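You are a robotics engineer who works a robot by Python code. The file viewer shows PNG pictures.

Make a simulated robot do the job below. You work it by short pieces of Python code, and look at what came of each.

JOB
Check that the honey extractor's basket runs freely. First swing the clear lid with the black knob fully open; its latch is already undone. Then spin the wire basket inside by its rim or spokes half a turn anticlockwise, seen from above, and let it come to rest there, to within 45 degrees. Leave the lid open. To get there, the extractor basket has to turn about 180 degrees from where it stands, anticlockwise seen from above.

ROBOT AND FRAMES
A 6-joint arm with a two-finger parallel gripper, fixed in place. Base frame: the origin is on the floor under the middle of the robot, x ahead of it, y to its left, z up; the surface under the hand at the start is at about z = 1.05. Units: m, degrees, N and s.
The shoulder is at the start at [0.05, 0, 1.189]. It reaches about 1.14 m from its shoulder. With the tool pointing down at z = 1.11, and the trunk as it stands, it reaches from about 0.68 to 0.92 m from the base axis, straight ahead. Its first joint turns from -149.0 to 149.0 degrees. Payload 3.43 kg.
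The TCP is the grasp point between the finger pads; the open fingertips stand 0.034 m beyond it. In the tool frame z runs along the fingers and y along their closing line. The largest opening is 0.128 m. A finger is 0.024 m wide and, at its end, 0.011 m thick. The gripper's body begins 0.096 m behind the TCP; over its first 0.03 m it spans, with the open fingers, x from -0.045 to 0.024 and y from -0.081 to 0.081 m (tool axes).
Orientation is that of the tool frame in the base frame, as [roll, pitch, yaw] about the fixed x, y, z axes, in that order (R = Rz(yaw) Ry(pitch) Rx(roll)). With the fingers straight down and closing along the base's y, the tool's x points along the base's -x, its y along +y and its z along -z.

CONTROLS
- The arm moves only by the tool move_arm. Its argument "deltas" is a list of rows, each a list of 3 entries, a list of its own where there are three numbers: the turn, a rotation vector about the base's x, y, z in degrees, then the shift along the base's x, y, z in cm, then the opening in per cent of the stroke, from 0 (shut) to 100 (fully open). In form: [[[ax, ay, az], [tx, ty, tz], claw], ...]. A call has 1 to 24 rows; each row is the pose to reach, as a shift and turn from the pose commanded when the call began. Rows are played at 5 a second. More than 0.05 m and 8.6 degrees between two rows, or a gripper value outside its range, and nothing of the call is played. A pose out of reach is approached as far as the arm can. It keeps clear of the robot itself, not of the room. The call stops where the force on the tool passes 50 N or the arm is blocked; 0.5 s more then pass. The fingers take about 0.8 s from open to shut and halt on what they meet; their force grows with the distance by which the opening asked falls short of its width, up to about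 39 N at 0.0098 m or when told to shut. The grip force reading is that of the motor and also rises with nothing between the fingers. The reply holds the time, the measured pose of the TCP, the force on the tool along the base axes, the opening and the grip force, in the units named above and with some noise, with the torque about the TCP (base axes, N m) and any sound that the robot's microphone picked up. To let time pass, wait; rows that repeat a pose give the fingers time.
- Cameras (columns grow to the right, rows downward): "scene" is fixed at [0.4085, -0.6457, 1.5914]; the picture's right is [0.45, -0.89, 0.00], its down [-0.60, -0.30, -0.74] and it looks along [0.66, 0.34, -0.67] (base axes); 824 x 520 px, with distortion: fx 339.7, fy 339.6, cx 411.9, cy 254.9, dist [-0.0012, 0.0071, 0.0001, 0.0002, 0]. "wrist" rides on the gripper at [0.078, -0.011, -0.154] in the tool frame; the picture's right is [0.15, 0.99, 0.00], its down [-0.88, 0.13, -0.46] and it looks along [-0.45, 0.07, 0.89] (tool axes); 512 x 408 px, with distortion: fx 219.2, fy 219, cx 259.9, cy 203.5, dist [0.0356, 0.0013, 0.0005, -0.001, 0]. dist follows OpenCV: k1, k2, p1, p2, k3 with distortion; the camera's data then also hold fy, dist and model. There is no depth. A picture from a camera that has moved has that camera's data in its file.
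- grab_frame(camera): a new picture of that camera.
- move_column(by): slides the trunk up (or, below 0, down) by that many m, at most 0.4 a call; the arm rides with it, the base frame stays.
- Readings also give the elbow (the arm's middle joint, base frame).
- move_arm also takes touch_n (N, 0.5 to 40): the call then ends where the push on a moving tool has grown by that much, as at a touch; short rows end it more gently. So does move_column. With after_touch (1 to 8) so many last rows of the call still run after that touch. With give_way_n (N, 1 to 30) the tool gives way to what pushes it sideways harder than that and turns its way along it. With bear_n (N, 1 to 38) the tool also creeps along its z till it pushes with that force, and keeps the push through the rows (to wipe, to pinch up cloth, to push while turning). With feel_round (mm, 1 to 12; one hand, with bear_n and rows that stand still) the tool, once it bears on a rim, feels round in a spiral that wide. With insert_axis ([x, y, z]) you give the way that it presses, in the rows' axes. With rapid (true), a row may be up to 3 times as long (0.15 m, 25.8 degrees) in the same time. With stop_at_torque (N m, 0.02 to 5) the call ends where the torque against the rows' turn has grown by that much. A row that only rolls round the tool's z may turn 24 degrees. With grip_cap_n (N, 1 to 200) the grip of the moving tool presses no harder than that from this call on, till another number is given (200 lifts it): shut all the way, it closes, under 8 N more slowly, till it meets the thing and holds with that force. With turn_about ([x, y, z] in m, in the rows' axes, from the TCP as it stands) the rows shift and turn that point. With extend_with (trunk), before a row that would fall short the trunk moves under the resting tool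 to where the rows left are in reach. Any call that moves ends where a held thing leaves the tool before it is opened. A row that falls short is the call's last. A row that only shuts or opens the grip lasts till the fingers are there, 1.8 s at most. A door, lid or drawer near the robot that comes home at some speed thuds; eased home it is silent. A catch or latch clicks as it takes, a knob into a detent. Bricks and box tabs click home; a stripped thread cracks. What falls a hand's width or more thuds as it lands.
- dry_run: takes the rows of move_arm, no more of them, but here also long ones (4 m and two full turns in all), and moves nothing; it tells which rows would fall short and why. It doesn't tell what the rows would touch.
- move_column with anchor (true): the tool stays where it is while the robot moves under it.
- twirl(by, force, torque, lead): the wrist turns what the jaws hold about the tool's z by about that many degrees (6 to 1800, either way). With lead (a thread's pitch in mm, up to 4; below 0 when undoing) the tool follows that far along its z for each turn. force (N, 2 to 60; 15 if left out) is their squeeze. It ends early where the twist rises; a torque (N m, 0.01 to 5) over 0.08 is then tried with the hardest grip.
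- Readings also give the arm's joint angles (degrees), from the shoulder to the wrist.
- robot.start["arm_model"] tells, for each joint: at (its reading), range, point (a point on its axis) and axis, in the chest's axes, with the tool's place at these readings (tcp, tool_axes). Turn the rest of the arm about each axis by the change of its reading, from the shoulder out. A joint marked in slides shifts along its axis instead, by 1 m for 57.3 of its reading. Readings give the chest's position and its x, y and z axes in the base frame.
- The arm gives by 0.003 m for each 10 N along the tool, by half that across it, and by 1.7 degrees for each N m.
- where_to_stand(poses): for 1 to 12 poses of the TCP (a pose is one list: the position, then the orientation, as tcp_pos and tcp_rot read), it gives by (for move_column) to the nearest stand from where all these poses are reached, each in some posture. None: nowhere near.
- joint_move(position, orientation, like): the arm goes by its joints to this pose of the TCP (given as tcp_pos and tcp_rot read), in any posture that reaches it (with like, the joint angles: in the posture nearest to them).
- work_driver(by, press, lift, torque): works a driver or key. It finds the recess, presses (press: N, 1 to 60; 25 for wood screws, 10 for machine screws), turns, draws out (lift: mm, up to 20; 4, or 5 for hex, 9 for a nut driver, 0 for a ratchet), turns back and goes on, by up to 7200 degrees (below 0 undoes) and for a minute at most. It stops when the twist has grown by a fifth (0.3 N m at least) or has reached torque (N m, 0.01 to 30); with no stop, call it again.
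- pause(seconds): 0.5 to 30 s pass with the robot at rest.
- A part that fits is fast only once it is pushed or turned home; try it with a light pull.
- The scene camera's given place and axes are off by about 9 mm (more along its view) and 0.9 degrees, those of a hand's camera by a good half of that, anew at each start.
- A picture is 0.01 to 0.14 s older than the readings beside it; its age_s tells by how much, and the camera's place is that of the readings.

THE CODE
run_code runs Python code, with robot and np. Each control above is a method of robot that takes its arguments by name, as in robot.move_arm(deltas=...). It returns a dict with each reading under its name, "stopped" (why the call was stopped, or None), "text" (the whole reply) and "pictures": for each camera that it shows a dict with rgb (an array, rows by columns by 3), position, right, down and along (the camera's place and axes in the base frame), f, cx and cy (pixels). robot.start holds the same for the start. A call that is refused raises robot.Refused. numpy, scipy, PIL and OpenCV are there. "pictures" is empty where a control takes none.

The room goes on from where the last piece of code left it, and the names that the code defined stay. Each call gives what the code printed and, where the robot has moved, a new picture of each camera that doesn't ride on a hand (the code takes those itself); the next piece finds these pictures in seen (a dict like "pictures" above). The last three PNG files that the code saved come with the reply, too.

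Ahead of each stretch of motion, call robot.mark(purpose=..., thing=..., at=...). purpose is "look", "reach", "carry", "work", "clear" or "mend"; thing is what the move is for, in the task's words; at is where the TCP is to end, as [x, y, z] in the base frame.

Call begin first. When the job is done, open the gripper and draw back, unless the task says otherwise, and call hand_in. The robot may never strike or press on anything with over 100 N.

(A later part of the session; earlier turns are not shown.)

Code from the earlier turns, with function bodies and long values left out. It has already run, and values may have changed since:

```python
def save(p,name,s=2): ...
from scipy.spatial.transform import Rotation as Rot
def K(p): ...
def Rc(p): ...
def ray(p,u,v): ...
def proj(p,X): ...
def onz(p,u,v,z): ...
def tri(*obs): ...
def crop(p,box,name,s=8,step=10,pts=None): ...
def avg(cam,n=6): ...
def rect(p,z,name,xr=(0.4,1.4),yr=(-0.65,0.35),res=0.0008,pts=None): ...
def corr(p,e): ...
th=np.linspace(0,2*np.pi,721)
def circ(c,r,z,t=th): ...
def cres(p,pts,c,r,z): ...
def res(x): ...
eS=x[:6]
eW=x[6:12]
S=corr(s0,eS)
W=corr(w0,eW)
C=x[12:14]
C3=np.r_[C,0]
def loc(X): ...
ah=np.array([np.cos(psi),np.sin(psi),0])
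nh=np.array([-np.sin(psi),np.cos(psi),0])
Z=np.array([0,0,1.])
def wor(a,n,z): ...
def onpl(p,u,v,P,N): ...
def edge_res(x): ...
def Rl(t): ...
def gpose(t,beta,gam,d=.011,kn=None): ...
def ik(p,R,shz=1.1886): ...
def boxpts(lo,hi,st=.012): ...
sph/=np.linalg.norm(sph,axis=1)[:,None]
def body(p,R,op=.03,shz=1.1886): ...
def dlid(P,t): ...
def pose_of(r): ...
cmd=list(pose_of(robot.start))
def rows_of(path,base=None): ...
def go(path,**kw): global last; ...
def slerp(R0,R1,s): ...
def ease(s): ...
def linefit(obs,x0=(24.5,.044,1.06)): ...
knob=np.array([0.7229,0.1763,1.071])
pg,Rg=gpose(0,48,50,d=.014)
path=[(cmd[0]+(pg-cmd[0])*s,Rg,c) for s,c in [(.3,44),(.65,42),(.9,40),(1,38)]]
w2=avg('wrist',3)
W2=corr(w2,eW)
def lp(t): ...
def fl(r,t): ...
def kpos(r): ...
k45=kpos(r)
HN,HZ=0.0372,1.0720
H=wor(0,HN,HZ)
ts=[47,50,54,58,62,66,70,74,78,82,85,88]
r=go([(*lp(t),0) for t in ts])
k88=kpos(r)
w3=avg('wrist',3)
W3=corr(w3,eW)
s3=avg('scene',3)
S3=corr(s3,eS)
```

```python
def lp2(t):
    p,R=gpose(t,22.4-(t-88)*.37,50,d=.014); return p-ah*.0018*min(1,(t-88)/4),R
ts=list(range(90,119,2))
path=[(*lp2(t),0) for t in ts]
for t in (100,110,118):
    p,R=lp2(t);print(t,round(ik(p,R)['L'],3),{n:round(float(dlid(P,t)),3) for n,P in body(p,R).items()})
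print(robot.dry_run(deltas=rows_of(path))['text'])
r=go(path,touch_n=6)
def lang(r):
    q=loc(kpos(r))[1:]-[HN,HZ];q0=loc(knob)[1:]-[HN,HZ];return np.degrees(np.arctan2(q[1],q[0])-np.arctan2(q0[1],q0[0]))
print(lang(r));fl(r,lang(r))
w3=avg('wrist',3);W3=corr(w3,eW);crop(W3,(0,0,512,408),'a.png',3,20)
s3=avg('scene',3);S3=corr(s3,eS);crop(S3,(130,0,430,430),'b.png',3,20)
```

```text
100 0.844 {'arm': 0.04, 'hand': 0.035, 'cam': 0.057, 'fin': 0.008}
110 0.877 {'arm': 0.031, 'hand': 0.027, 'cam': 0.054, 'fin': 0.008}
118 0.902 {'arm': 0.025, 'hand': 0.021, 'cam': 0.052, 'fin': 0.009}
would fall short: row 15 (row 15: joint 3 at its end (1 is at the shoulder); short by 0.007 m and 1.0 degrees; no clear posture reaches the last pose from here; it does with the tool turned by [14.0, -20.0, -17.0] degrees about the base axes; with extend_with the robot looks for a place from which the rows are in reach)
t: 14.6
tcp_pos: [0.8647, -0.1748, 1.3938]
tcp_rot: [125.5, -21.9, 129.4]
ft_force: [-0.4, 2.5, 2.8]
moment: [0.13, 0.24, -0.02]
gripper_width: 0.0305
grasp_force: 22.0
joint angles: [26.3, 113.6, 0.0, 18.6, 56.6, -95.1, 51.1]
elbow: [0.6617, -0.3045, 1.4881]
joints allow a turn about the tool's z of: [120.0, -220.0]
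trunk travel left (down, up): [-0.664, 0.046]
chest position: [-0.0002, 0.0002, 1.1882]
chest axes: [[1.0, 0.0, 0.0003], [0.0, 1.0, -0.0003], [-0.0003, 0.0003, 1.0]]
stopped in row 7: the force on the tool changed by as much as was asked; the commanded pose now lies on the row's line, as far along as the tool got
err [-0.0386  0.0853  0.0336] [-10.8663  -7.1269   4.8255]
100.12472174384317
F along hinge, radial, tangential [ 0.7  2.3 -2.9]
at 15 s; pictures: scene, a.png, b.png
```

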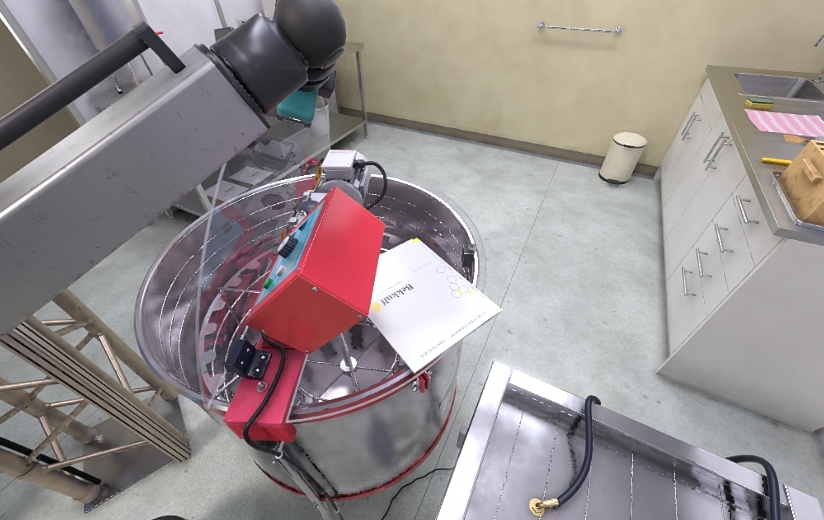

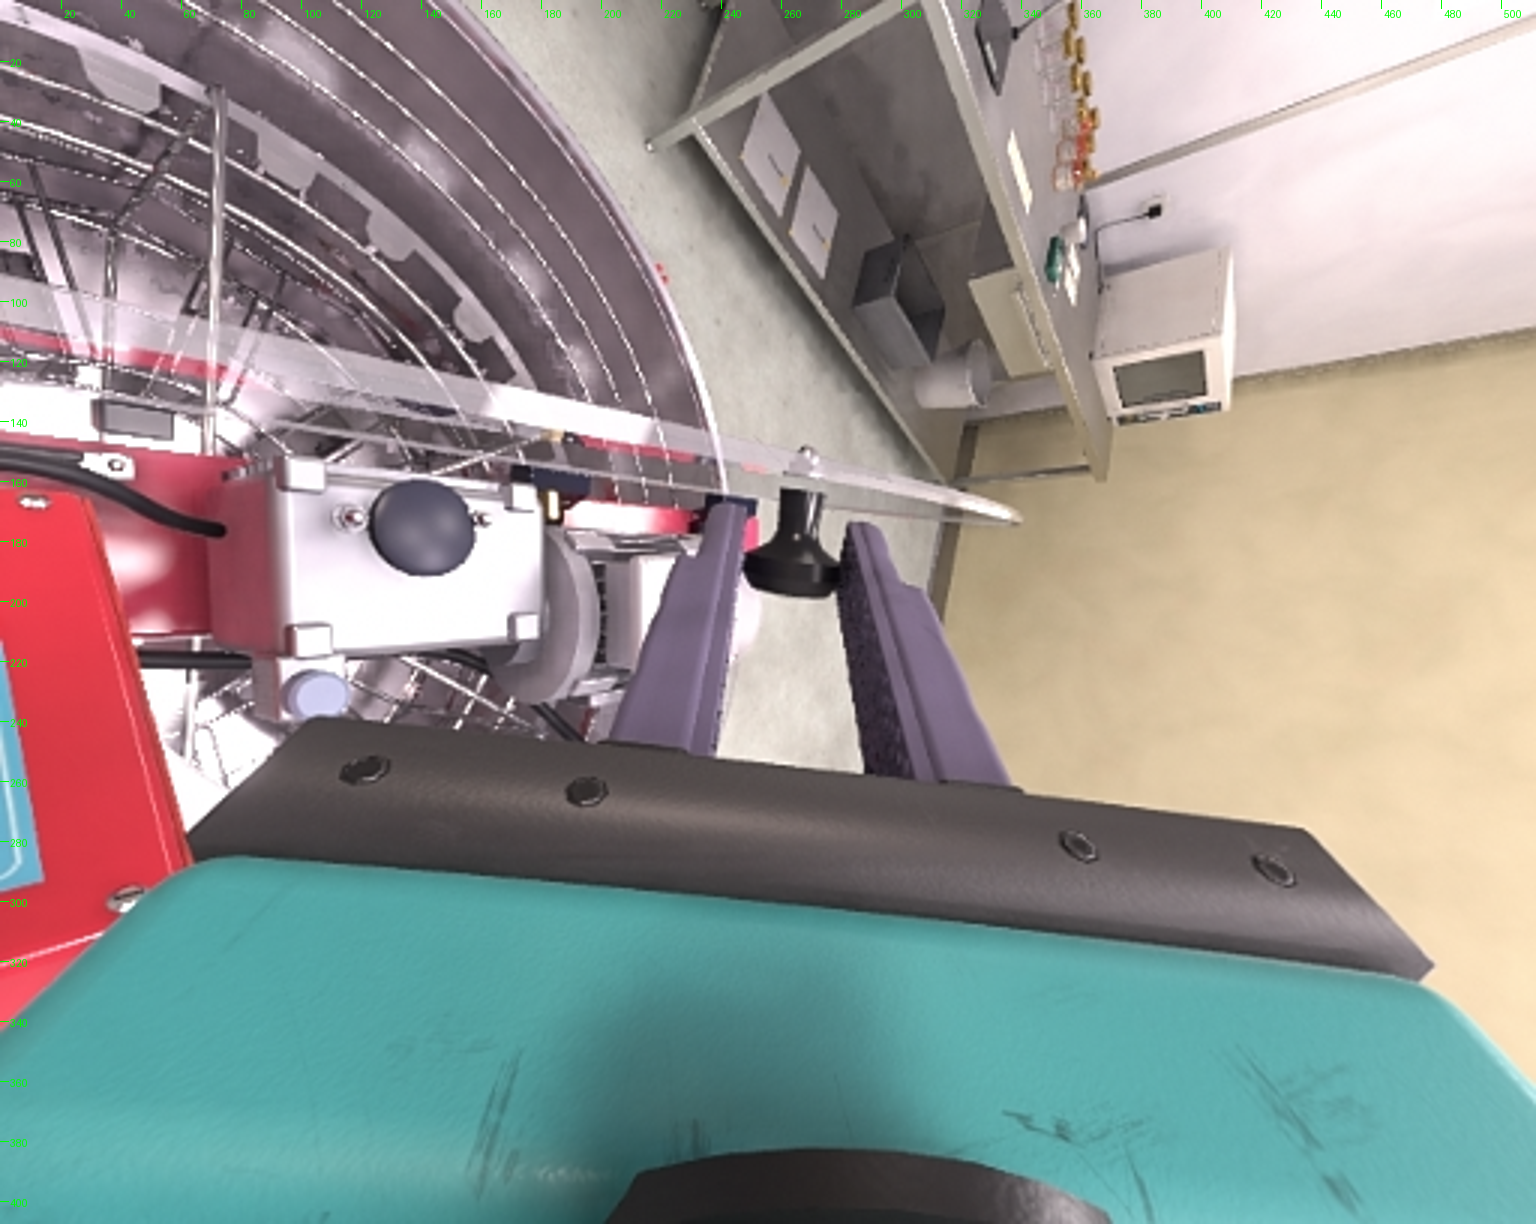

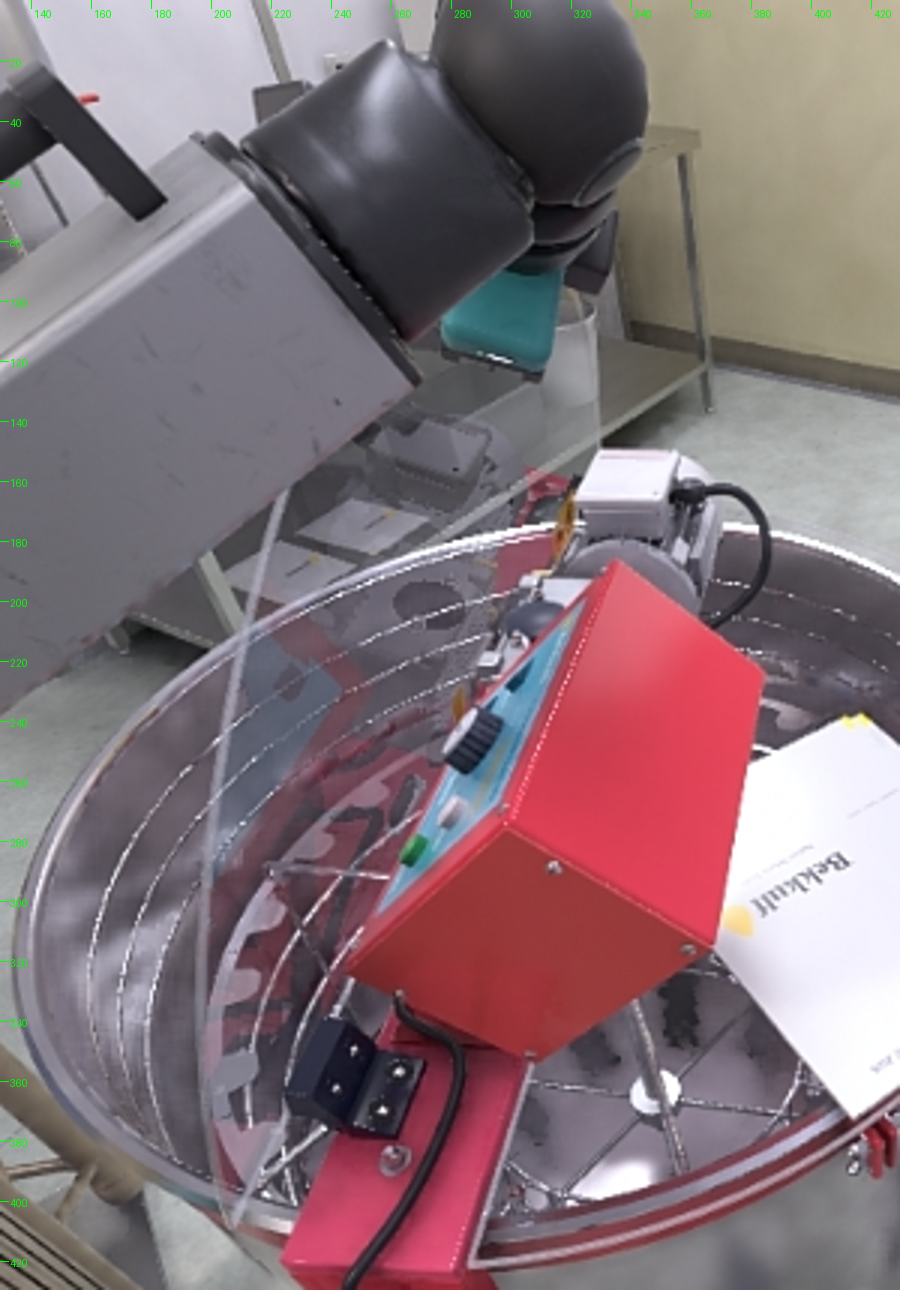

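```python
t0=lang(r);p0,R0=pose_of(r);k0=kpos(r)
def lp3(dt):
    R=Rl(dt)@R0@Rot.from_rotvec([0,np.radians(-.3*dt),0]).as_matrix(); k=H+Rl(dt)@(k0-H); return k-R[:,2]*.02,R
print(np.degrees(Rot.from_matrix(lp3(14)[1]@lp2(114)[1].T).as_rotvec()),lp3(14)[0]-lp2(114.1)[0],ik(*lp3(14))['L'])
assert np.degrees(Rot.from_matrix(lp3(14)[1]@lp2(114)[1].T).magnitude())<3
path=[(*lp3(d),0) for d in np.arange(1.5,15.1,1.5)]
r=go(path,touch_n=6)
print(lang(r));fl(r,lang(r))
w3=avg('wrist',3);W3=corr(w3,eW);crop(W3,(0,90,340,290),'a.png',4,20)
```

```text
[1.6118 0.0895 0.6558] [ 0.0002 -0.0007 -0.0001] 0.8929469502124529
t: 15.6
tcp_pos: [0.8647, -0.1748, 1.3938]
tcp_rot: [125.5, -21.8, 129.5]
ft_force: [-1.7, 1.5, 2.7]
moment: [0.05, 0.02, 0.01]
gripper_width: 0.0305
grasp_force: 21.4
joint angles: [26.3, 113.6, 0.0, 18.6, 56.6, -95.2, 51.0]
elbow: [0.6617, -0.3045, 1.4881]
joints allow a turn about the tool's z of: [120.0, -220.0]
trunk travel left (down, up): [-0.664, 0.046]
chest position: [-0.0005, 0.0001, 1.1882]
chest axes: [[1.0, 0.0, 0.0005], [0.0, 1.0, -0.0002], [-0.0005, 0.0002, 1.0]]
stopped in row 2: the force on the tool changed by as much as was asked; the commanded pose now lies on the row's line, as far along as the tool got
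err [-0.0328  0.0728  0.0263] [-10.6501  -6.0867   3.3891]
100.1236475767088
F along hinge, radial, tangential [-0.9  2.3 -2.5]
at 16 s; pictures: scene, a.png
```

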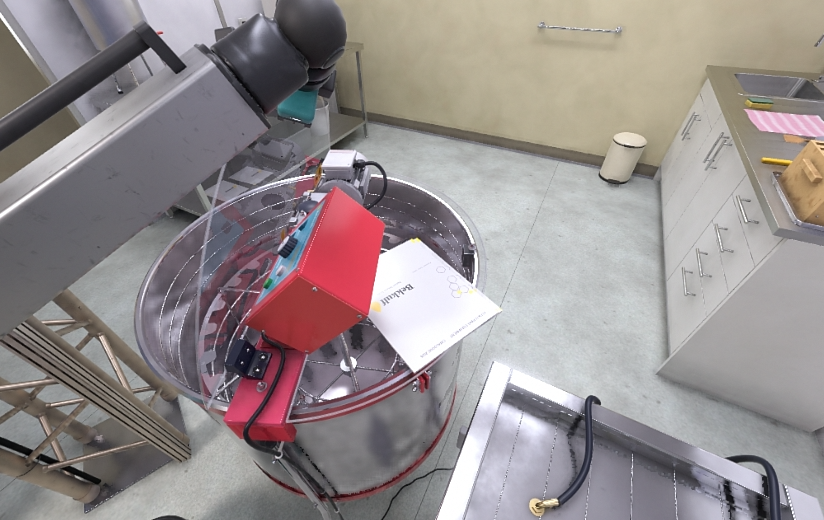

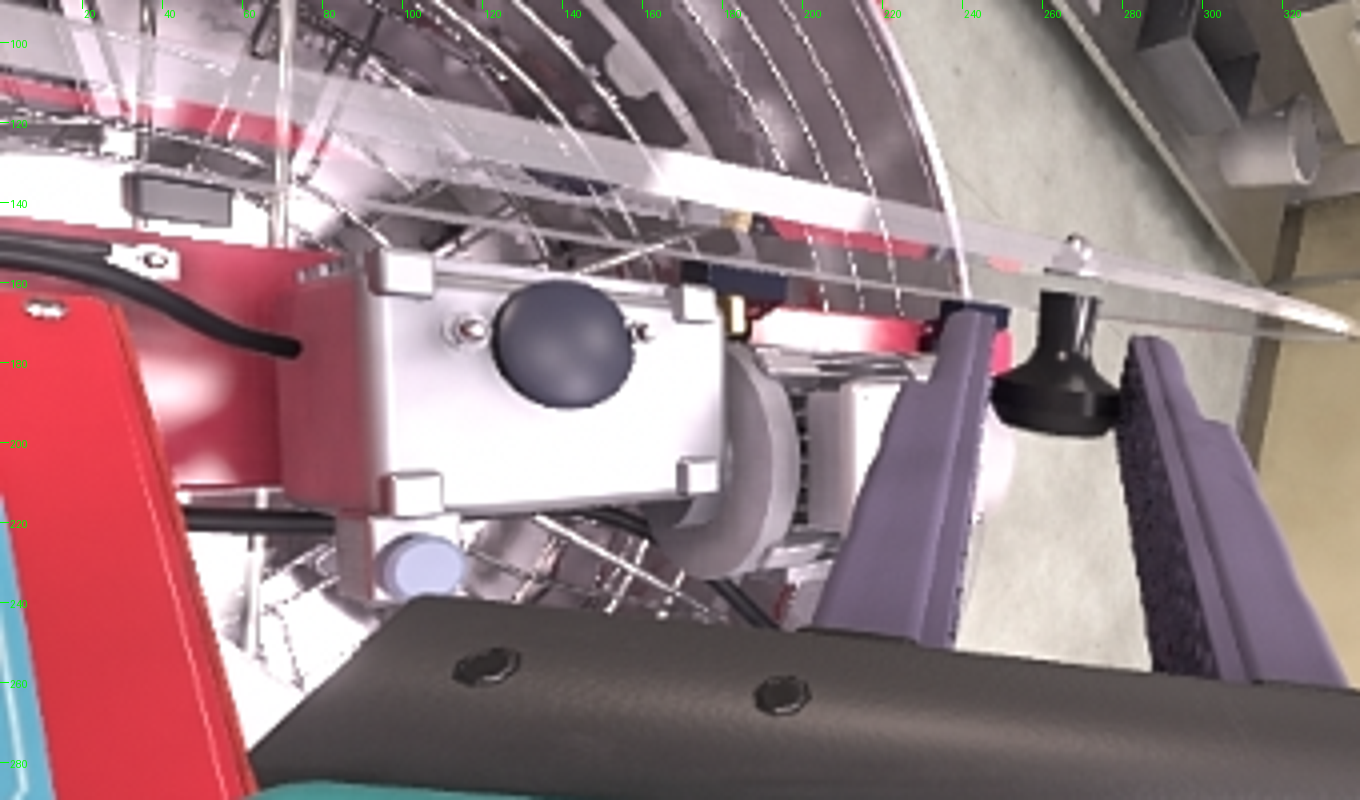

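```python
rL=r
print('spoke end 108',tri((W,321.5,93.5),(W3,72,29)),tri((W,321.5,93.5),(W3,72,29),(S,218,288.5)))
print('drum inner',[np.linalg.norm(onz(S,u,v,1.035)[:2]-C) for u,v in [(191,230),(142,300),(228,204),(280,185)]])
ZS=0.853
def spose(al,lean,rr=.235,back=0,inl=0,depth=.016):
    t=np.radians(al);e=np.cos(t)*ah+np.sin(t)*nh;tg=np.cross(Z,e);l=np.radians(lean)
    z=-(np.cos(l)*Z+np.sin(l)*tg);R=np.stack([e,np.cross(z,e),z],1)@Rot.from_rotvec([0,np.radians(inl),0]).as_matrix()
    return C3+rr*e+ZS*Z-R[:,2]*(.034-depth+back),R
def dbox(Q,lo,hi): return np.linalg.norm(np.maximum(np.maximum(np.array(lo)-Q,Q-np.array(hi)),0),axis=1).min()
def clear(p,R,op):
    B=body(p,R,op);out={}
    for n,P in B.items():
        Q=np.stack([(P-C3)@ah,(P-C3)@nh,P[:,2]],1);rr=np.hypot(Q[:,0],Q[:,1])
        d=dict(lid=dlid(P,100),beam=dbox(Q,[-.42,-.047,1.01],[.42,.047,1.062]),drum=np.hypot(np.maximum(np.abs(rr-.376)-.012,0),np.maximum(Q[:,2]-1.044,0)).min(),box=dbox(Q,[-.31,-.19,1.06],[-.06,.03,1.28]),mot=dbox(Q,[-.06,-.12,1.06],[.35,.035,1.22]))
        k=min(d,key=d.get);out[n]='%s %.3f'%(k,d[k])
    k=ik(p,R);return 'L %.3f'%k['L'],k['q'].round(),out
for al,lean,back in [(24.3,27,.1),(24.3,27,.05),(24.3,27,0),(40,22,0),(54.3,15,0),(70,10,0),(84.3,6,0),(100,2,0),(114.3,0,0),(114.3,0,.05),(130,-8,0),(144.3,-16,0),(144.3,-16,.05),(144.3,-16,.12)]:
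    print(al,lean,back,*clear(*spose(al,lean,back=back,inl=4),.05))
print(loc(ik(*spose(84,0,inl=4))['w']))
```

```text
spoke end 108 (array([0.7394, 0.1739, 0.8513]), [0.0012, 0.0012]) (array([0.7393, 0.1739, 0.8515]), [0.0011, 0.0013, 0.0003])
drum inner [np.float64(0.37083097623877054), np.float64(0.37708265635496896), np.float64(0.37595045075677197), np.float64(0.3679100985880172)]
24.3 27 0.1 L 0.822 [-19. -69. 142.] {'arm': 'drum 0.084', 'hand': 'lid 0.033', 'cam': 'drum 0.032', 'fin': 'beam 0.067'}
24.3 27 0.05 L 0.841 [-19. -66. 142.] {'arm': 'drum 0.055', 'hand': 'beam 0.027', 'cam': 'drum 0.014', 'fin': 'beam 0.067'}
24.3 27 0 L 0.863 [-19. -63. 142.] {'arm': 'drum 0.029', 'hand': 'beam 0.016', 'cam': 'drum 0.016', 'fin': 'beam 0.069'}
40 22 0 L 0.813 [ -9. -63. 123.] {'arm': 'drum 0.031', 'hand': 'beam 0.049', 'cam': 'drum 0.022', 'fin': 'beam 0.103'}
54.3 15 0 L 0.783 [ -0. -69. 106.] {'arm': 'drum 0.037', 'hand': 'beam 0.075', 'cam': 'drum 0.028', 'fin': 'drum 0.112'}
70 10 0 L 0.743 [  4. -74.  89.] {'arm': 'drum 0.038', 'hand': 'drum 0.092', 'cam': 'drum 0.031', 'fin': 'drum 0.113'}
84.3 6 0 L 0.709 [  6. -79.  74.] {'arm': 'drum 0.038', 'hand': 'drum 0.094', 'cam': 'drum 0.033', 'fin': 'drum 0.113'}
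100 2 0 L 0.674 [  4. -84.  57.] {'arm': 'drum 0.038', 'hand': 'drum 0.095', 'cam': 'drum 0.035', 'fin': 'drum 0.113'}
114.3 0 0 L 0.641 [  3. -87.  40.] {'arm': 'drum 0.037', 'hand': 'beam 0.082', 'cam': 'drum 0.036', 'fin': 'drum 0.113'}
114.3 0 0.05 L 0.640 [  3. -91.  40.] {'arm': 'drum 0.076', 'hand': 'lid 0.067', 'cam': 'drum 0.047', 'fin': 'drum 0.116'}
130 -8 0 L 0.625 [ -6. -90.  24.] {'arm': 'drum 0.035', 'hand': 'beam 0.052', 'cam': 'drum 0.035', 'fin': 'beam 0.110'}
144.3 -16 0 L 0.608 [-15. -88.   9.] {'arm': 'drum 0.028', 'hand': 'beam 0.026', 'cam': 'drum 0.032', 'fin': 'beam 0.082'}
144.3 -16 0.05 L 0.609 [-15. -93.   9.] {'arm': 'drum 0.065', 'hand': 'lid 0.025', 'cam': 'drum 0.035', 'fin': 'beam 0.079'}
144.3 -16 0.12 L 0.617 [ -15. -100.    9.] {'arm': 'drum 0.106', 'hand': 'lid 0.028', 'cam': 'drum 0.087', 'fin': 'lid 0.078'}
[0.0226 0.2154 1.1164]
at 16 s; pictures: none, as the robot has not moved
```

```python
from scipy.interpolate import CubicSpline, PchipInterpolator
p0,R0=pose_of(rL);print(loc(p0),[R0[:,2]@v for v in (ah,nh,Z)])
RR=.232;INL=3
pE,RE=spose(24.3,29,RR,.06,INL)
b0=-R0[:,2];rad=Rl(100)@nh
wp=np.array([p0,p0+.03*b0+.025*rad,p0+.05*b0+.075*rad+.02*nh,wor(-.025,.06,1.505),wor(0.01,.17,1.42),wor(.09,.215,1.24),spose(24.3,29,RR,.2,INL)[0],pE])
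u=np.r_[0,np.cumsum(np.linalg.norm(np.diff(wp,axis=0),axis=1))];sp=CubicSpline(u,wp,bc_type='natural');print(u,np.degrees(Rot.from_matrix(RE@R0.T).magnitude()))
rs=PchipInterpolator(u,[0,0,0.01,.1,.38,.76,1,1])
def P(uu,c=40): return sp(uu),slerp(R0,RE,float(rs(uu))),c
uA=np.r_[.008,.025,np.linspace(.05,u[4]-.02,9),u[4]]
uB=np.r_[u[4]+.015,np.linspace(u[4]+.045,u[-1]-.03,15),u[-1]-.01,u[-1]]
pathA=[P(q) for q in uA];pathB=[P(q,40-6*i/len(uB)) for i,q in enumerate(uB)]
for p,R,c in pathA+pathB: print(loc(p).round(3),*clear(p,R,c*.00128))
def steps(path):
    pr=cmd;o=[]
    for q in path: o.append((np.linalg.norm(q[0]-pr[0]),np.degrees(Rot.from_matrix(q[1]@pr[1].T).magnitude())));pr=q
    return np.max(o,0)
print(steps(pathA+pathB))
print(robot.dry_run(deltas=rows_of(pathA+pathB[1::2]))['text'])
```

```text
[ 0.0048 -0.0257  1.3938] [np.float64(0.7305597389450412), np.float64(0.41901475534517296), np.float64(-0.5391744640054623)]
[0.     0.0493 0.1111 0.2116 0.3549 0.557  0.7668 0.9068] 79.19180804011923
[ 0.001 -0.029  1.4  ] L 0.847 [ 57. -96.  51.] {'arm': 'lid 0.044', 'hand': 'lid 0.038', 'cam': 'lid 0.066', 'fin': 'lid 0.010'}
[-0.007 -0.035  1.413] L 0.853 [ 57. -97.  51.] {'arm': 'lid 0.056', 'hand': 'lid 0.042', 'cam': 'lid 0.082', 'fin': 'lid 0.014'}
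[-0.017 -0.043  1.435] L 0.862 [ 58. -98.  52.] {'arm': 'lid 0.073', 'hand': 'lid 0.056', 'cam': 'lid 0.107', 'fin': 'lid 0.018'}
[-0.028 -0.047  1.472] L 0.875 [  58. -100.   54.] {'arm': 'lid 0.099', 'hand': 'lid 0.082', 'cam': 'lid 0.143', 'fin': 'lid 0.015'}
[-0.033 -0.034  1.501] L 0.877 [  58. -100.   56.] {'arm': 'lid 0.121', 'hand': 'lid 0.100', 'cam': 'lid 0.167', 'fin': 'lid 0.021'}
[-0.032 -0.003  1.513] L 0.859 [ 56. -99.  60.] {'arm': 'lid 0.136', 'hand': 'lid 0.097', 'cam': 'lid 0.175', 'fin': 'lid 0.024'}
[-0.028  0.038  1.51 ] L 0.829 [ 52. -97.  64.] {'arm': 'lid 0.150', 'hand': 'lid 0.079', 'cam': 'lid 0.178', 'fin': 'lid 0.049'}
[-0.022  0.078  1.499] L 0.798 [ 48. -95.  68.] {'arm': 'lid 0.161', 'hand': 'lid 0.070', 'cam': 'lid 0.187', 'fin': 'lid 0.080'}
[-0.015  0.111  1.482] L 0.769 [ 42. -92.  73.] {'arm': 'lid 0.168', 'hand': 'lid 0.084', 'cam': 'lid 0.200', 'fin': 'lid 0.105'}
[-0.006  0.138  1.46 ] L 0.744 [ 35. -90.  79.] {'arm': 'lid 0.172', 'hand': 'lid 0.107', 'cam': 'lid 0.217', 'fin': 'lid 0.119'}
[0.004 0.16  1.435] L 0.725 [ 28. -87.  86.] {'arm': 'lid 0.181', 'hand': 'lid 0.121', 'cam': 'lid 0.231', 'fin': 'lid 0.131'}
[0.01 0.17 1.42] L 0.716 [ 24. -86.  89.] {'arm': 'lid 0.185', 'hand': 'lid 0.123', 'cam': 'lid 0.236', 'fin': 'lid 0.136'}
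[0.015 0.177 1.408] L 0.710 [ 21. -85.  92.] {'arm': 'lid 0.187', 'hand': 'lid 0.124', 'cam': 'lid 0.239', 'fin': 'lid 0.139'}
[0.026 0.189 1.383] L 0.703 [ 15. -83.  97.] {'arm': 'lid 0.191', 'hand': 'lid 0.124', 'cam': 'lid 0.247', 'fin': 'lid 0.143'}
[0.039 0.199 1.354] L 0.698 [  9. -82. 103.] {'arm': 'lid 0.197', 'hand': 'lid 0.129', 'cam': 'lid 0.255', 'fin': 'lid 0.144'}
[0.053 0.206 1.323] L 0.698 [  3. -81. 109.] {'arm': 'lid 0.205', 'hand': 'lid 0.135', 'cam': 'lid 0.263', 'fin': 'lid 0.143'}
[0.068 0.211 1.292] L 0.702 [ -2. -80. 114.] {'arm': 'lid 0.214', 'hand': 'lid 0.138', 'cam': 'lid 0.266', 'fin': 'lid 0.139'}
[0.082 0.214 1.26 ] L 0.708 [ -6. -79. 120.] {'arm': 'drum 0.209', 'hand': 'lid 0.139', 'cam': 'lid 0.267', 'fin': 'lid 0.134'}
[0.095 0.215 1.227] L 0.716 [-10. -78. 124.] {'arm': 'drum 0.194', 'hand': 'lid 0.138', 'cam': 'lid 0.264', 'fin': 'lid 0.128'}
[0.108 0.215 1.195] L 0.726 [-13. -78. 129.] {'arm': 'drum 0.179', 'hand': 'lid 0.135', 'cam': 'lid 0.260', 'fin': 'lid 0.121'}
[0.119 0.213 1.163] L 0.738 [-16. -78. 133.] {'arm': 'drum 0.165', 'hand': 'lid 0.131', 'cam': 'drum 0.231', 'fin': 'lid 0.112'}
[0.13  0.209 1.13 ] L 0.752 [-18. -78. 137.] {'arm': 'drum 0.152', 'hand': 'lid 0.124', 'cam': 'drum 0.199', 'fin': 'lid 0.101'}
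[0.141 0.203 1.099] L 0.766 [-20. -78. 141.] {'arm': 'drum 0.141', 'hand': 'drum 0.104', 'cam': 'drum 0.166', 'fin': 'lid 0.091'}
[0.15  0.195 1.067] L 0.778 [-21. -76. 143.] {'arm': 'drum 0.130', 'hand': 'drum 0.076', 'cam': 'drum 0.134', 'fin': 'lid 0.090'}
[0.16  0.184 1.036] L 0.787 [-21. -74. 143.] {'arm': 'drum 0.120', 'hand': 'drum 0.053', 'cam': 'drum 0.104', 'fin': 'drum 0.086'}
[0.168 0.172 1.006] L 0.797 [-21. -72. 144.] {'arm': 'drum 0.112', 'hand': 'drum 0.045', 'cam': 'drum 0.074', 'fin': 'beam 0.078'}
[0.177 0.158 0.976] L 0.808 [-21. -70. 144.] {'arm': 'drum 0.094', 'hand': 'drum 0.045', 'cam': 'drum 0.045', 'fin': 'beam 0.076'}
[0.185 0.142 0.947] L 0.821 [-21. -68. 144.] {'arm': 'drum 0.074', 'hand': 'lid 0.041', 'cam': 'drum 0.016', 'fin': 'beam 0.075'}
[0.19  0.133 0.93 ] L 0.828 [-21. -66. 143.] {'arm': 'drum 0.062', 'hand': 'lid 0.040', 'cam': 'drum 0.009', 'fin': 'beam 0.074'}
[0.192 0.128 0.921] L 0.833 [-21. -66. 143.] {'arm': 'drum 0.057', 'hand': 'beam 0.037', 'cam': 'drum 0.009', 'fin': 'beam 0.074'}
[0.0415 6.1351]
every row is in reach
at 16 s; pictures: scene
```

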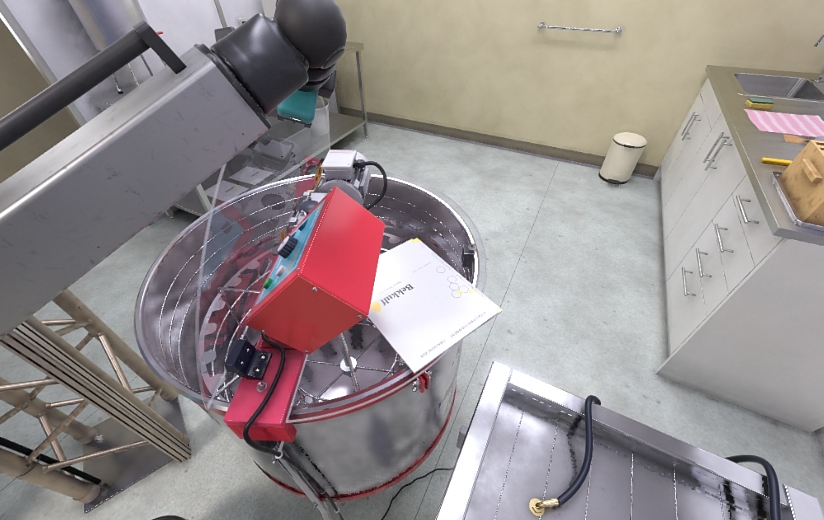

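```python
def body(p,R,op=.03,shz=1.1886):
    k=ik(p,R,shz);A=np.stack([k['a'],k['l'],k['u']]);s=np.array([.05,0,shz])
    arm=np.vstack([s+boxpts([.3,-.041,-.043],[k['L']-.1,.041,.043])@A,s+boxpts([.25,-.06,-.07],[.40,.06,.07])@A]+[k['w']-t*k['a']+.055*sph for t in (0,.04)])
    hand=np.vstack([p+boxpts([-.026,-.081,-.15],[.028,.081,-.096])@R.T,p+boxpts([-.046,-.045,-.16],[0,.045,-.096])@R.T]+[k['w']+t*R[:,2]+.048*sph for t in (.04,.08)])
    cam=p+boxpts([.06,-.03,-.185],[.102,.008,-.145])@R.T
    fin=p+np.vstack([boxpts([-.012,op/2,-.096],[.012,op/2+.016,.034],.006),boxpts([-.012,-op/2-.016,-.096],[.012,-op/2,.034],.006)])@R.T
    return dict(arm=arm,hand=hand,cam=cam,fin=fin)
for RR,INL,le in [(.215,2,29),(.21,0,29),(.2,-3,29),(.2,-3,31)]:
    print(RR,INL,le)
    for back in (0,.03,.06): print('  ',*clear(*spose(24.3,le,RR,back,INL),.045))
```

```text
0.215 2 29
   L 0.850 [-22. -63. 143.] {'arm': 'drum 0.034', 'hand': 'beam 0.021', 'cam': 'drum 0.029', 'fin': 'beam 0.067'}
   L 0.836 [-22. -64. 143.] {'arm': 'drum 0.049', 'hand': 'beam 0.027', 'cam': 'drum 0.025', 'fin': 'beam 0.066'}
   L 0.824 [-22. -66. 143.] {'arm': 'drum 0.062', 'hand': 'beam 0.040', 'cam': 'drum 0.024', 'fin': 'beam 0.066'}
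0.21 0 29
   L 0.853 [-23. -64. 144.] {'arm': 'drum 0.034', 'hand': 'beam 0.021', 'cam': 'drum 0.028', 'fin': 'beam 0.067'}
   L 0.840 [-23. -66. 144.] {'arm': 'drum 0.049', 'hand': 'beam 0.028', 'cam': 'drum 0.022', 'fin': 'beam 0.066'}
   L 0.829 [-23. -68. 144.] {'arm': 'drum 0.062', 'hand': 'beam 0.041', 'cam': 'drum 0.022', 'fin': 'beam 0.066'}
0.2 -3 29
   L 0.856 [-25. -67. 145.] {'arm': 'drum 0.033', 'hand': 'beam 0.020', 'cam': 'drum 0.029', 'fin': 'beam 0.065'}
   L 0.844 [-25. -69. 145.] {'arm': 'drum 0.049', 'hand': 'beam 0.027', 'cam': 'drum 0.022', 'fin': 'beam 0.065'}
   L 0.834 [-25. -71. 145.] {'arm': 'drum 0.063', 'hand': 'beam 0.041', 'cam': 'drum 0.019', 'fin': 'beam 0.064'}
0.2 -3 31
   L 0.851 [-27. -66. 146.] {'arm': 'drum 0.029', 'hand': 'beam 0.024', 'cam': 'drum 0.027', 'fin': 'beam 0.069'}
   L 0.839 [-27. -67. 146.] {'arm': 'drum 0.044', 'hand': 'beam 0.033', 'cam': 'drum 0.019', 'fin': 'beam 0.068'}
   L 0.828 [-27. -69. 146.] {'arm': 'drum 0.060', 'hand': 'beam 0.047', 'cam': 'drum 0.015', 'fin': 'beam 0.068'}
at 16 s; pictures: none, as the robot has not moved
```

```python
RR=.215;INL=2
pE,RE=spose(24.3,29,RR,.09,INL)
wp=np.array([p0,p0+.033*b0+.025*rad,p0+.055*b0+.08*rad+.017*nh,wor(-.028,.06,1.515),wor(0.01,.165,1.425),wor(.085,.205,1.24),spose(24.3,29,RR,.21,INL)[0],pE])
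u=np.r_[0,np.cumsum(np.linalg.norm(np.diff(wp,axis=0),axis=1))];sp=CubicSpline(u,wp,bc_type='natural')
rs=PchipInterpolator(u,[0,0,0.01,.1,.38,.76,1,1])
uA=np.r_[.008,.025,np.linspace(.05,u[4]-.02,10),u[4]]
uB=np.r_[u[4]+.015,np.linspace(u[4]+.045,u[-1]-.03,14),u[-1]-.01,u[-1]]
pathA=[P(q) for q in uA];pathB=[P(q,40-6*i/len(uB)) for i,q in enumerate(uB)]
for p,R,c in pathA[:8]+pathB[-5:]: print(loc(p).round(3),*clear(p,R,c*.00128))
d=robot.dry_run(deltas=rows_of(pathA))['text'];print(d);assert 'every row' in d
robot.mark(purpose='clear',thing='black knob of the open lid',at=pathA[-1][0].round(3).tolist())
r=go([(cmd[0],cmd[1],40)]+pathA)
w4=avg('wrist',3);W4=corr(w4,eW);crop(W4,(0,0,512,408),'a.png',3,20)
s4=avg('scene',3);S4=corr(s4,eS)
le=circ(C,.4015,1.0455,np.radians(np.arange(32,198,4)));lid100=(le-H)@Rl(100).T+H
crop(S4,(130,0,430,430),'b.png',3,20,[(lid100,(0,255,0))])
```

```text
[ 0.001 -0.029  1.4  ] L 0.847 [ 57. -96.  51.] {'arm': 'lid 0.050', 'hand': 'lid 0.036', 'cam': 'lid 0.070', 'fin': 'lid 0.010'}
[-0.008 -0.035  1.413] L 0.852 [ 57. -97.  51.] {'arm': 'lid 0.061', 'hand': 'lid 0.040', 'cam': 'lid 0.086', 'fin': 'lid 0.014'}
[-0.019 -0.043  1.434] L 0.861 [ 58. -98.  52.] {'arm': 'lid 0.079', 'hand': 'lid 0.055', 'cam': 'lid 0.111', 'fin': 'lid 0.018'}
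[-0.029 -0.051  1.468] L 0.876 [  58. -100.   53.] {'arm': 'lid 0.103', 'hand': 'lid 0.082', 'cam': 'lid 0.147', 'fin': 'lid 0.020'}
[-0.035 -0.047  1.5  ] L 0.885 [  58. -101.   55.] {'arm': 'lid 0.125', 'hand': 'lid 0.105', 'cam': 'lid 0.176', 'fin': 'lid 0.024'}
[-0.037 -0.025  1.518] L 0.876 [  57. -101.   58.] {'arm': 'lid 0.142', 'hand': 'lid 0.112', 'cam': 'lid 0.189', 'fin': 'lid 0.032'}
[-0.034  0.01   1.523] L 0.854 [ 55. -99.  61.] {'arm': 'lid 0.156', 'hand': 'lid 0.102', 'cam': 'lid 0.193', 'fin': 'lid 0.037'}
[-0.03   0.049  1.518] L 0.825 [ 51. -97.  65.] {'arm': 'lid 0.170', 'hand': 'lid 0.092', 'cam': 'lid 0.197', 'fin': 'lid 0.062'}
[0.148 0.179 1.033] L 0.781 [-22. -75. 143.] {'arm': 'drum 0.112', 'hand': 'drum 0.056', 'cam': 'drum 0.104', 'fin': 'beam 0.081'}
[0.156 0.165 1.003] L 0.790 [-22. -73. 143.] {'arm': 'drum 0.097', 'hand': 'drum 0.052', 'cam': 'drum 0.074', 'fin': 'beam 0.070'}
[0.164 0.149 0.973] L 0.801 [-22. -70. 143.] {'arm': 'drum 0.083', 'hand': 'lid 0.052', 'cam': 'drum 0.047', 'fin': 'beam 0.068'}
[0.169 0.139 0.956] L 0.809 [-22. -69. 143.] {'arm': 'drum 0.075', 'hand': 'lid 0.043', 'cam': 'drum 0.033', 'fin': 'beam 0.067'}
[0.171 0.135 0.947] L 0.812 [-22. -68. 143.] {'arm': 'drum 0.072', 'hand': 'lid 0.042', 'cam': 'drum 0.028', 'fin': 'beam 0.067'}
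every row is in reach
t: 19.1
tcp_pos: [0.7897, -0.0002, 1.4248]
tcp_rot: [139.0, -19.4, 96.2]
ft_force: [-0.3, 0.0, 0.1]
moment: [0.01, 0.01, 0.01]
gripper_width: 0.0515
grasp_force: 0.2
joint angles: [7.6, 124.8, 0.0, 11.6, 23.6, -86.1, 90.2]
elbow: [0.556, -0.0672, 1.5444]
joints allow a turn about the tool's z of: [80.0, -260.0]
trunk travel left (down, up): [-0.664, 0.046]
chest position: [-0.0001, -0.0003, 1.1882]
chest axes: [[1.0, 0.0, 0.0001], [0.0, 1.0, 0.0001], [-0.0001, -0.0001, 1.0]]
err [-0.0007 -0.0011 -0.0002] [ 0.7883  0.3037 -1.0256]
at 19 s; pictures: scene, a.png, b.png
```

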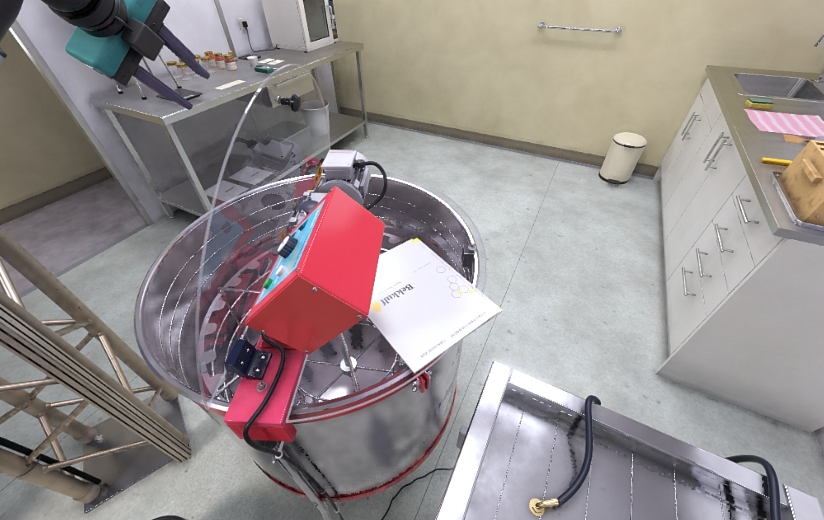

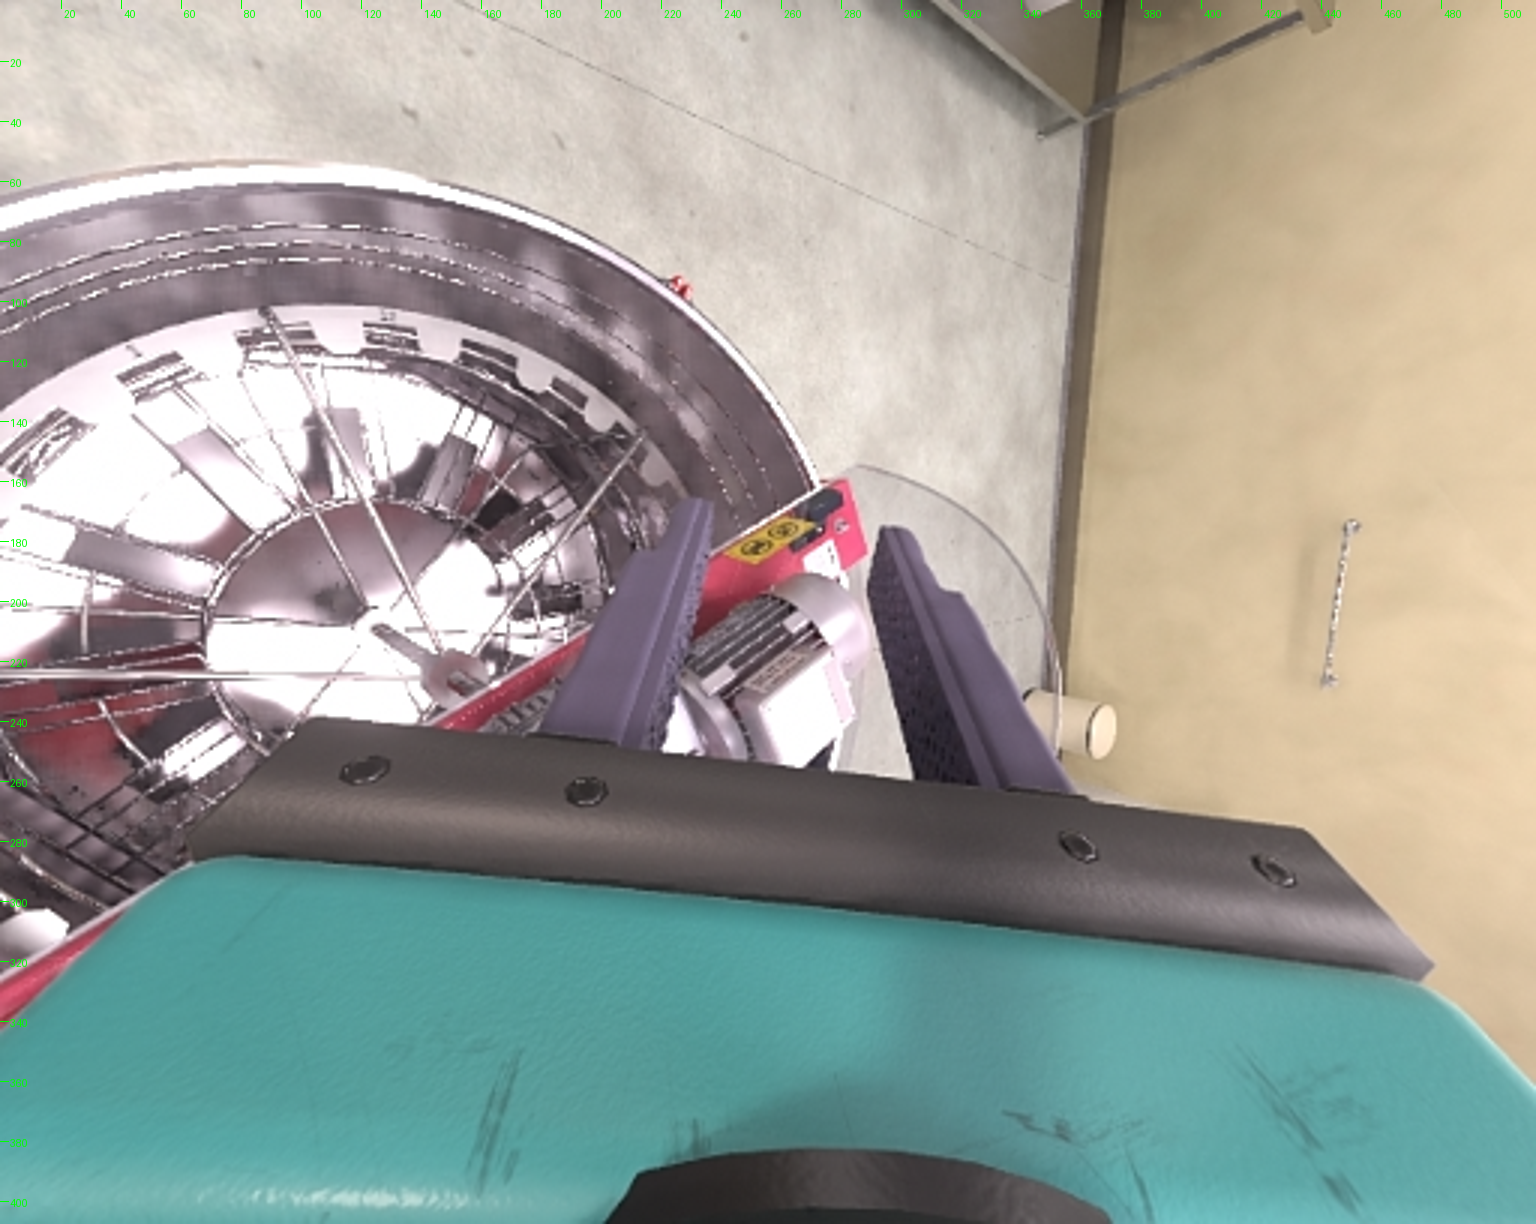

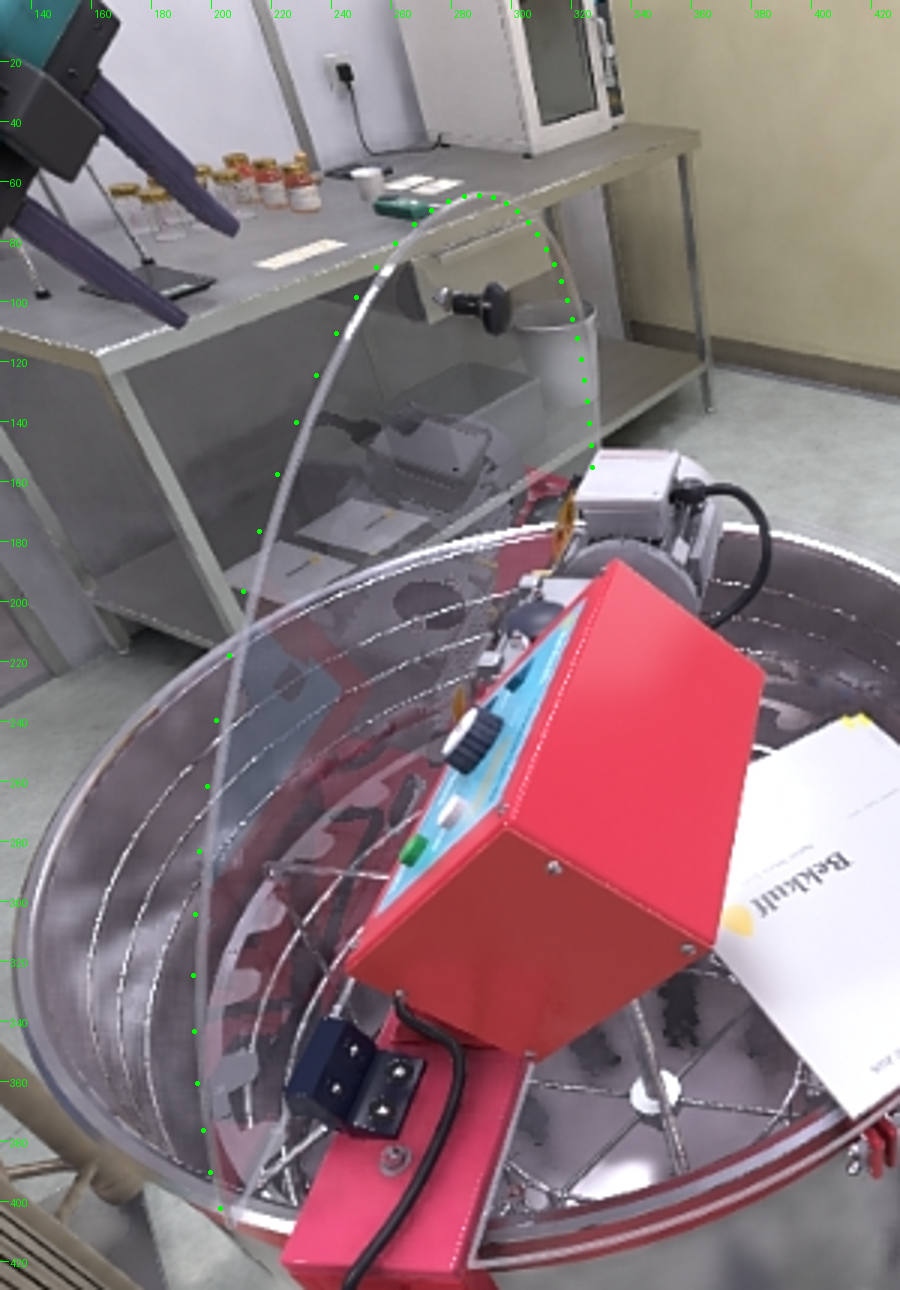

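```python
cmd[:]=pose_of(r)
def spokes(al): return np.vstack([C3+np.arange(.05,.351,.03)[:,None]*(np.cos(t)*ah+np.sin(t)*nh)+ZS*Z for t in np.radians(al+np.arange(0,360,60))])
crop(W4,(0,40,300,260),'c.png',4,20,[(spokes(24.3),(0,255,0)),(circ(C,.37,1.04,th[::8]),(0,0,255))])
print('rim inner',[round(np.linalg.norm(onz(W4,u_,v_,1.04)[:2]-C),3) for u_,v_ in [(100,61),(180,74),(230,104),(271,158)]])
robot.mark(purpose='reach',thing='spoke of the wire basket',at=spose(24.3,29,RR,0,INL)[0].round(3).tolist())
r=go(pathB)
w5=avg('wrist',3);W5=corr(w5,eW);crop(W5,(0,0,512,408),'a.png',3,20,[(spokes(24.3),(0,255,0))])
s5=avg('scene',3);S5=corr(s5,eS);crop(S5,(100,80,400,300),'b.png',5,20)
```

```text
rim inner [np.float64(0.376), np.float64(0.383), np.float64(0.384), np.float64(0.386)]
t: 22.9
tcp_pos: [0.9526, 0.0423, 0.9474]
tcp_rot: [151.1, -1.7, 50.3]
ft_force: [0.2, -0.6, -0.3]
moment: [0.04, -0.01, -0.02]
gripper_width: 0.0458
grasp_force: 0.0
joint angles: [-8.1, 88.2, 0.0, 16.9, -21.5, -68.4, 142.7]
elbow: [0.7573, 0.1019, 1.167]
joints allow a turn about the tool's z of: [30.0, -310.0]
trunk travel left (down, up): [-0.664, 0.046]
chest position: [-0.0, -0.0009, 1.1888]
chest axes: [[1.0, 0.0, 0.0], [0.0, 1.0, 0.0], [0.0, 0.0, 1.0]]
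err [ 0.0031  0.0023 -0.    ] [0.036  0.1195 0.5335]
at 23 s; pictures: scene, c.png, a.png, b.png
```

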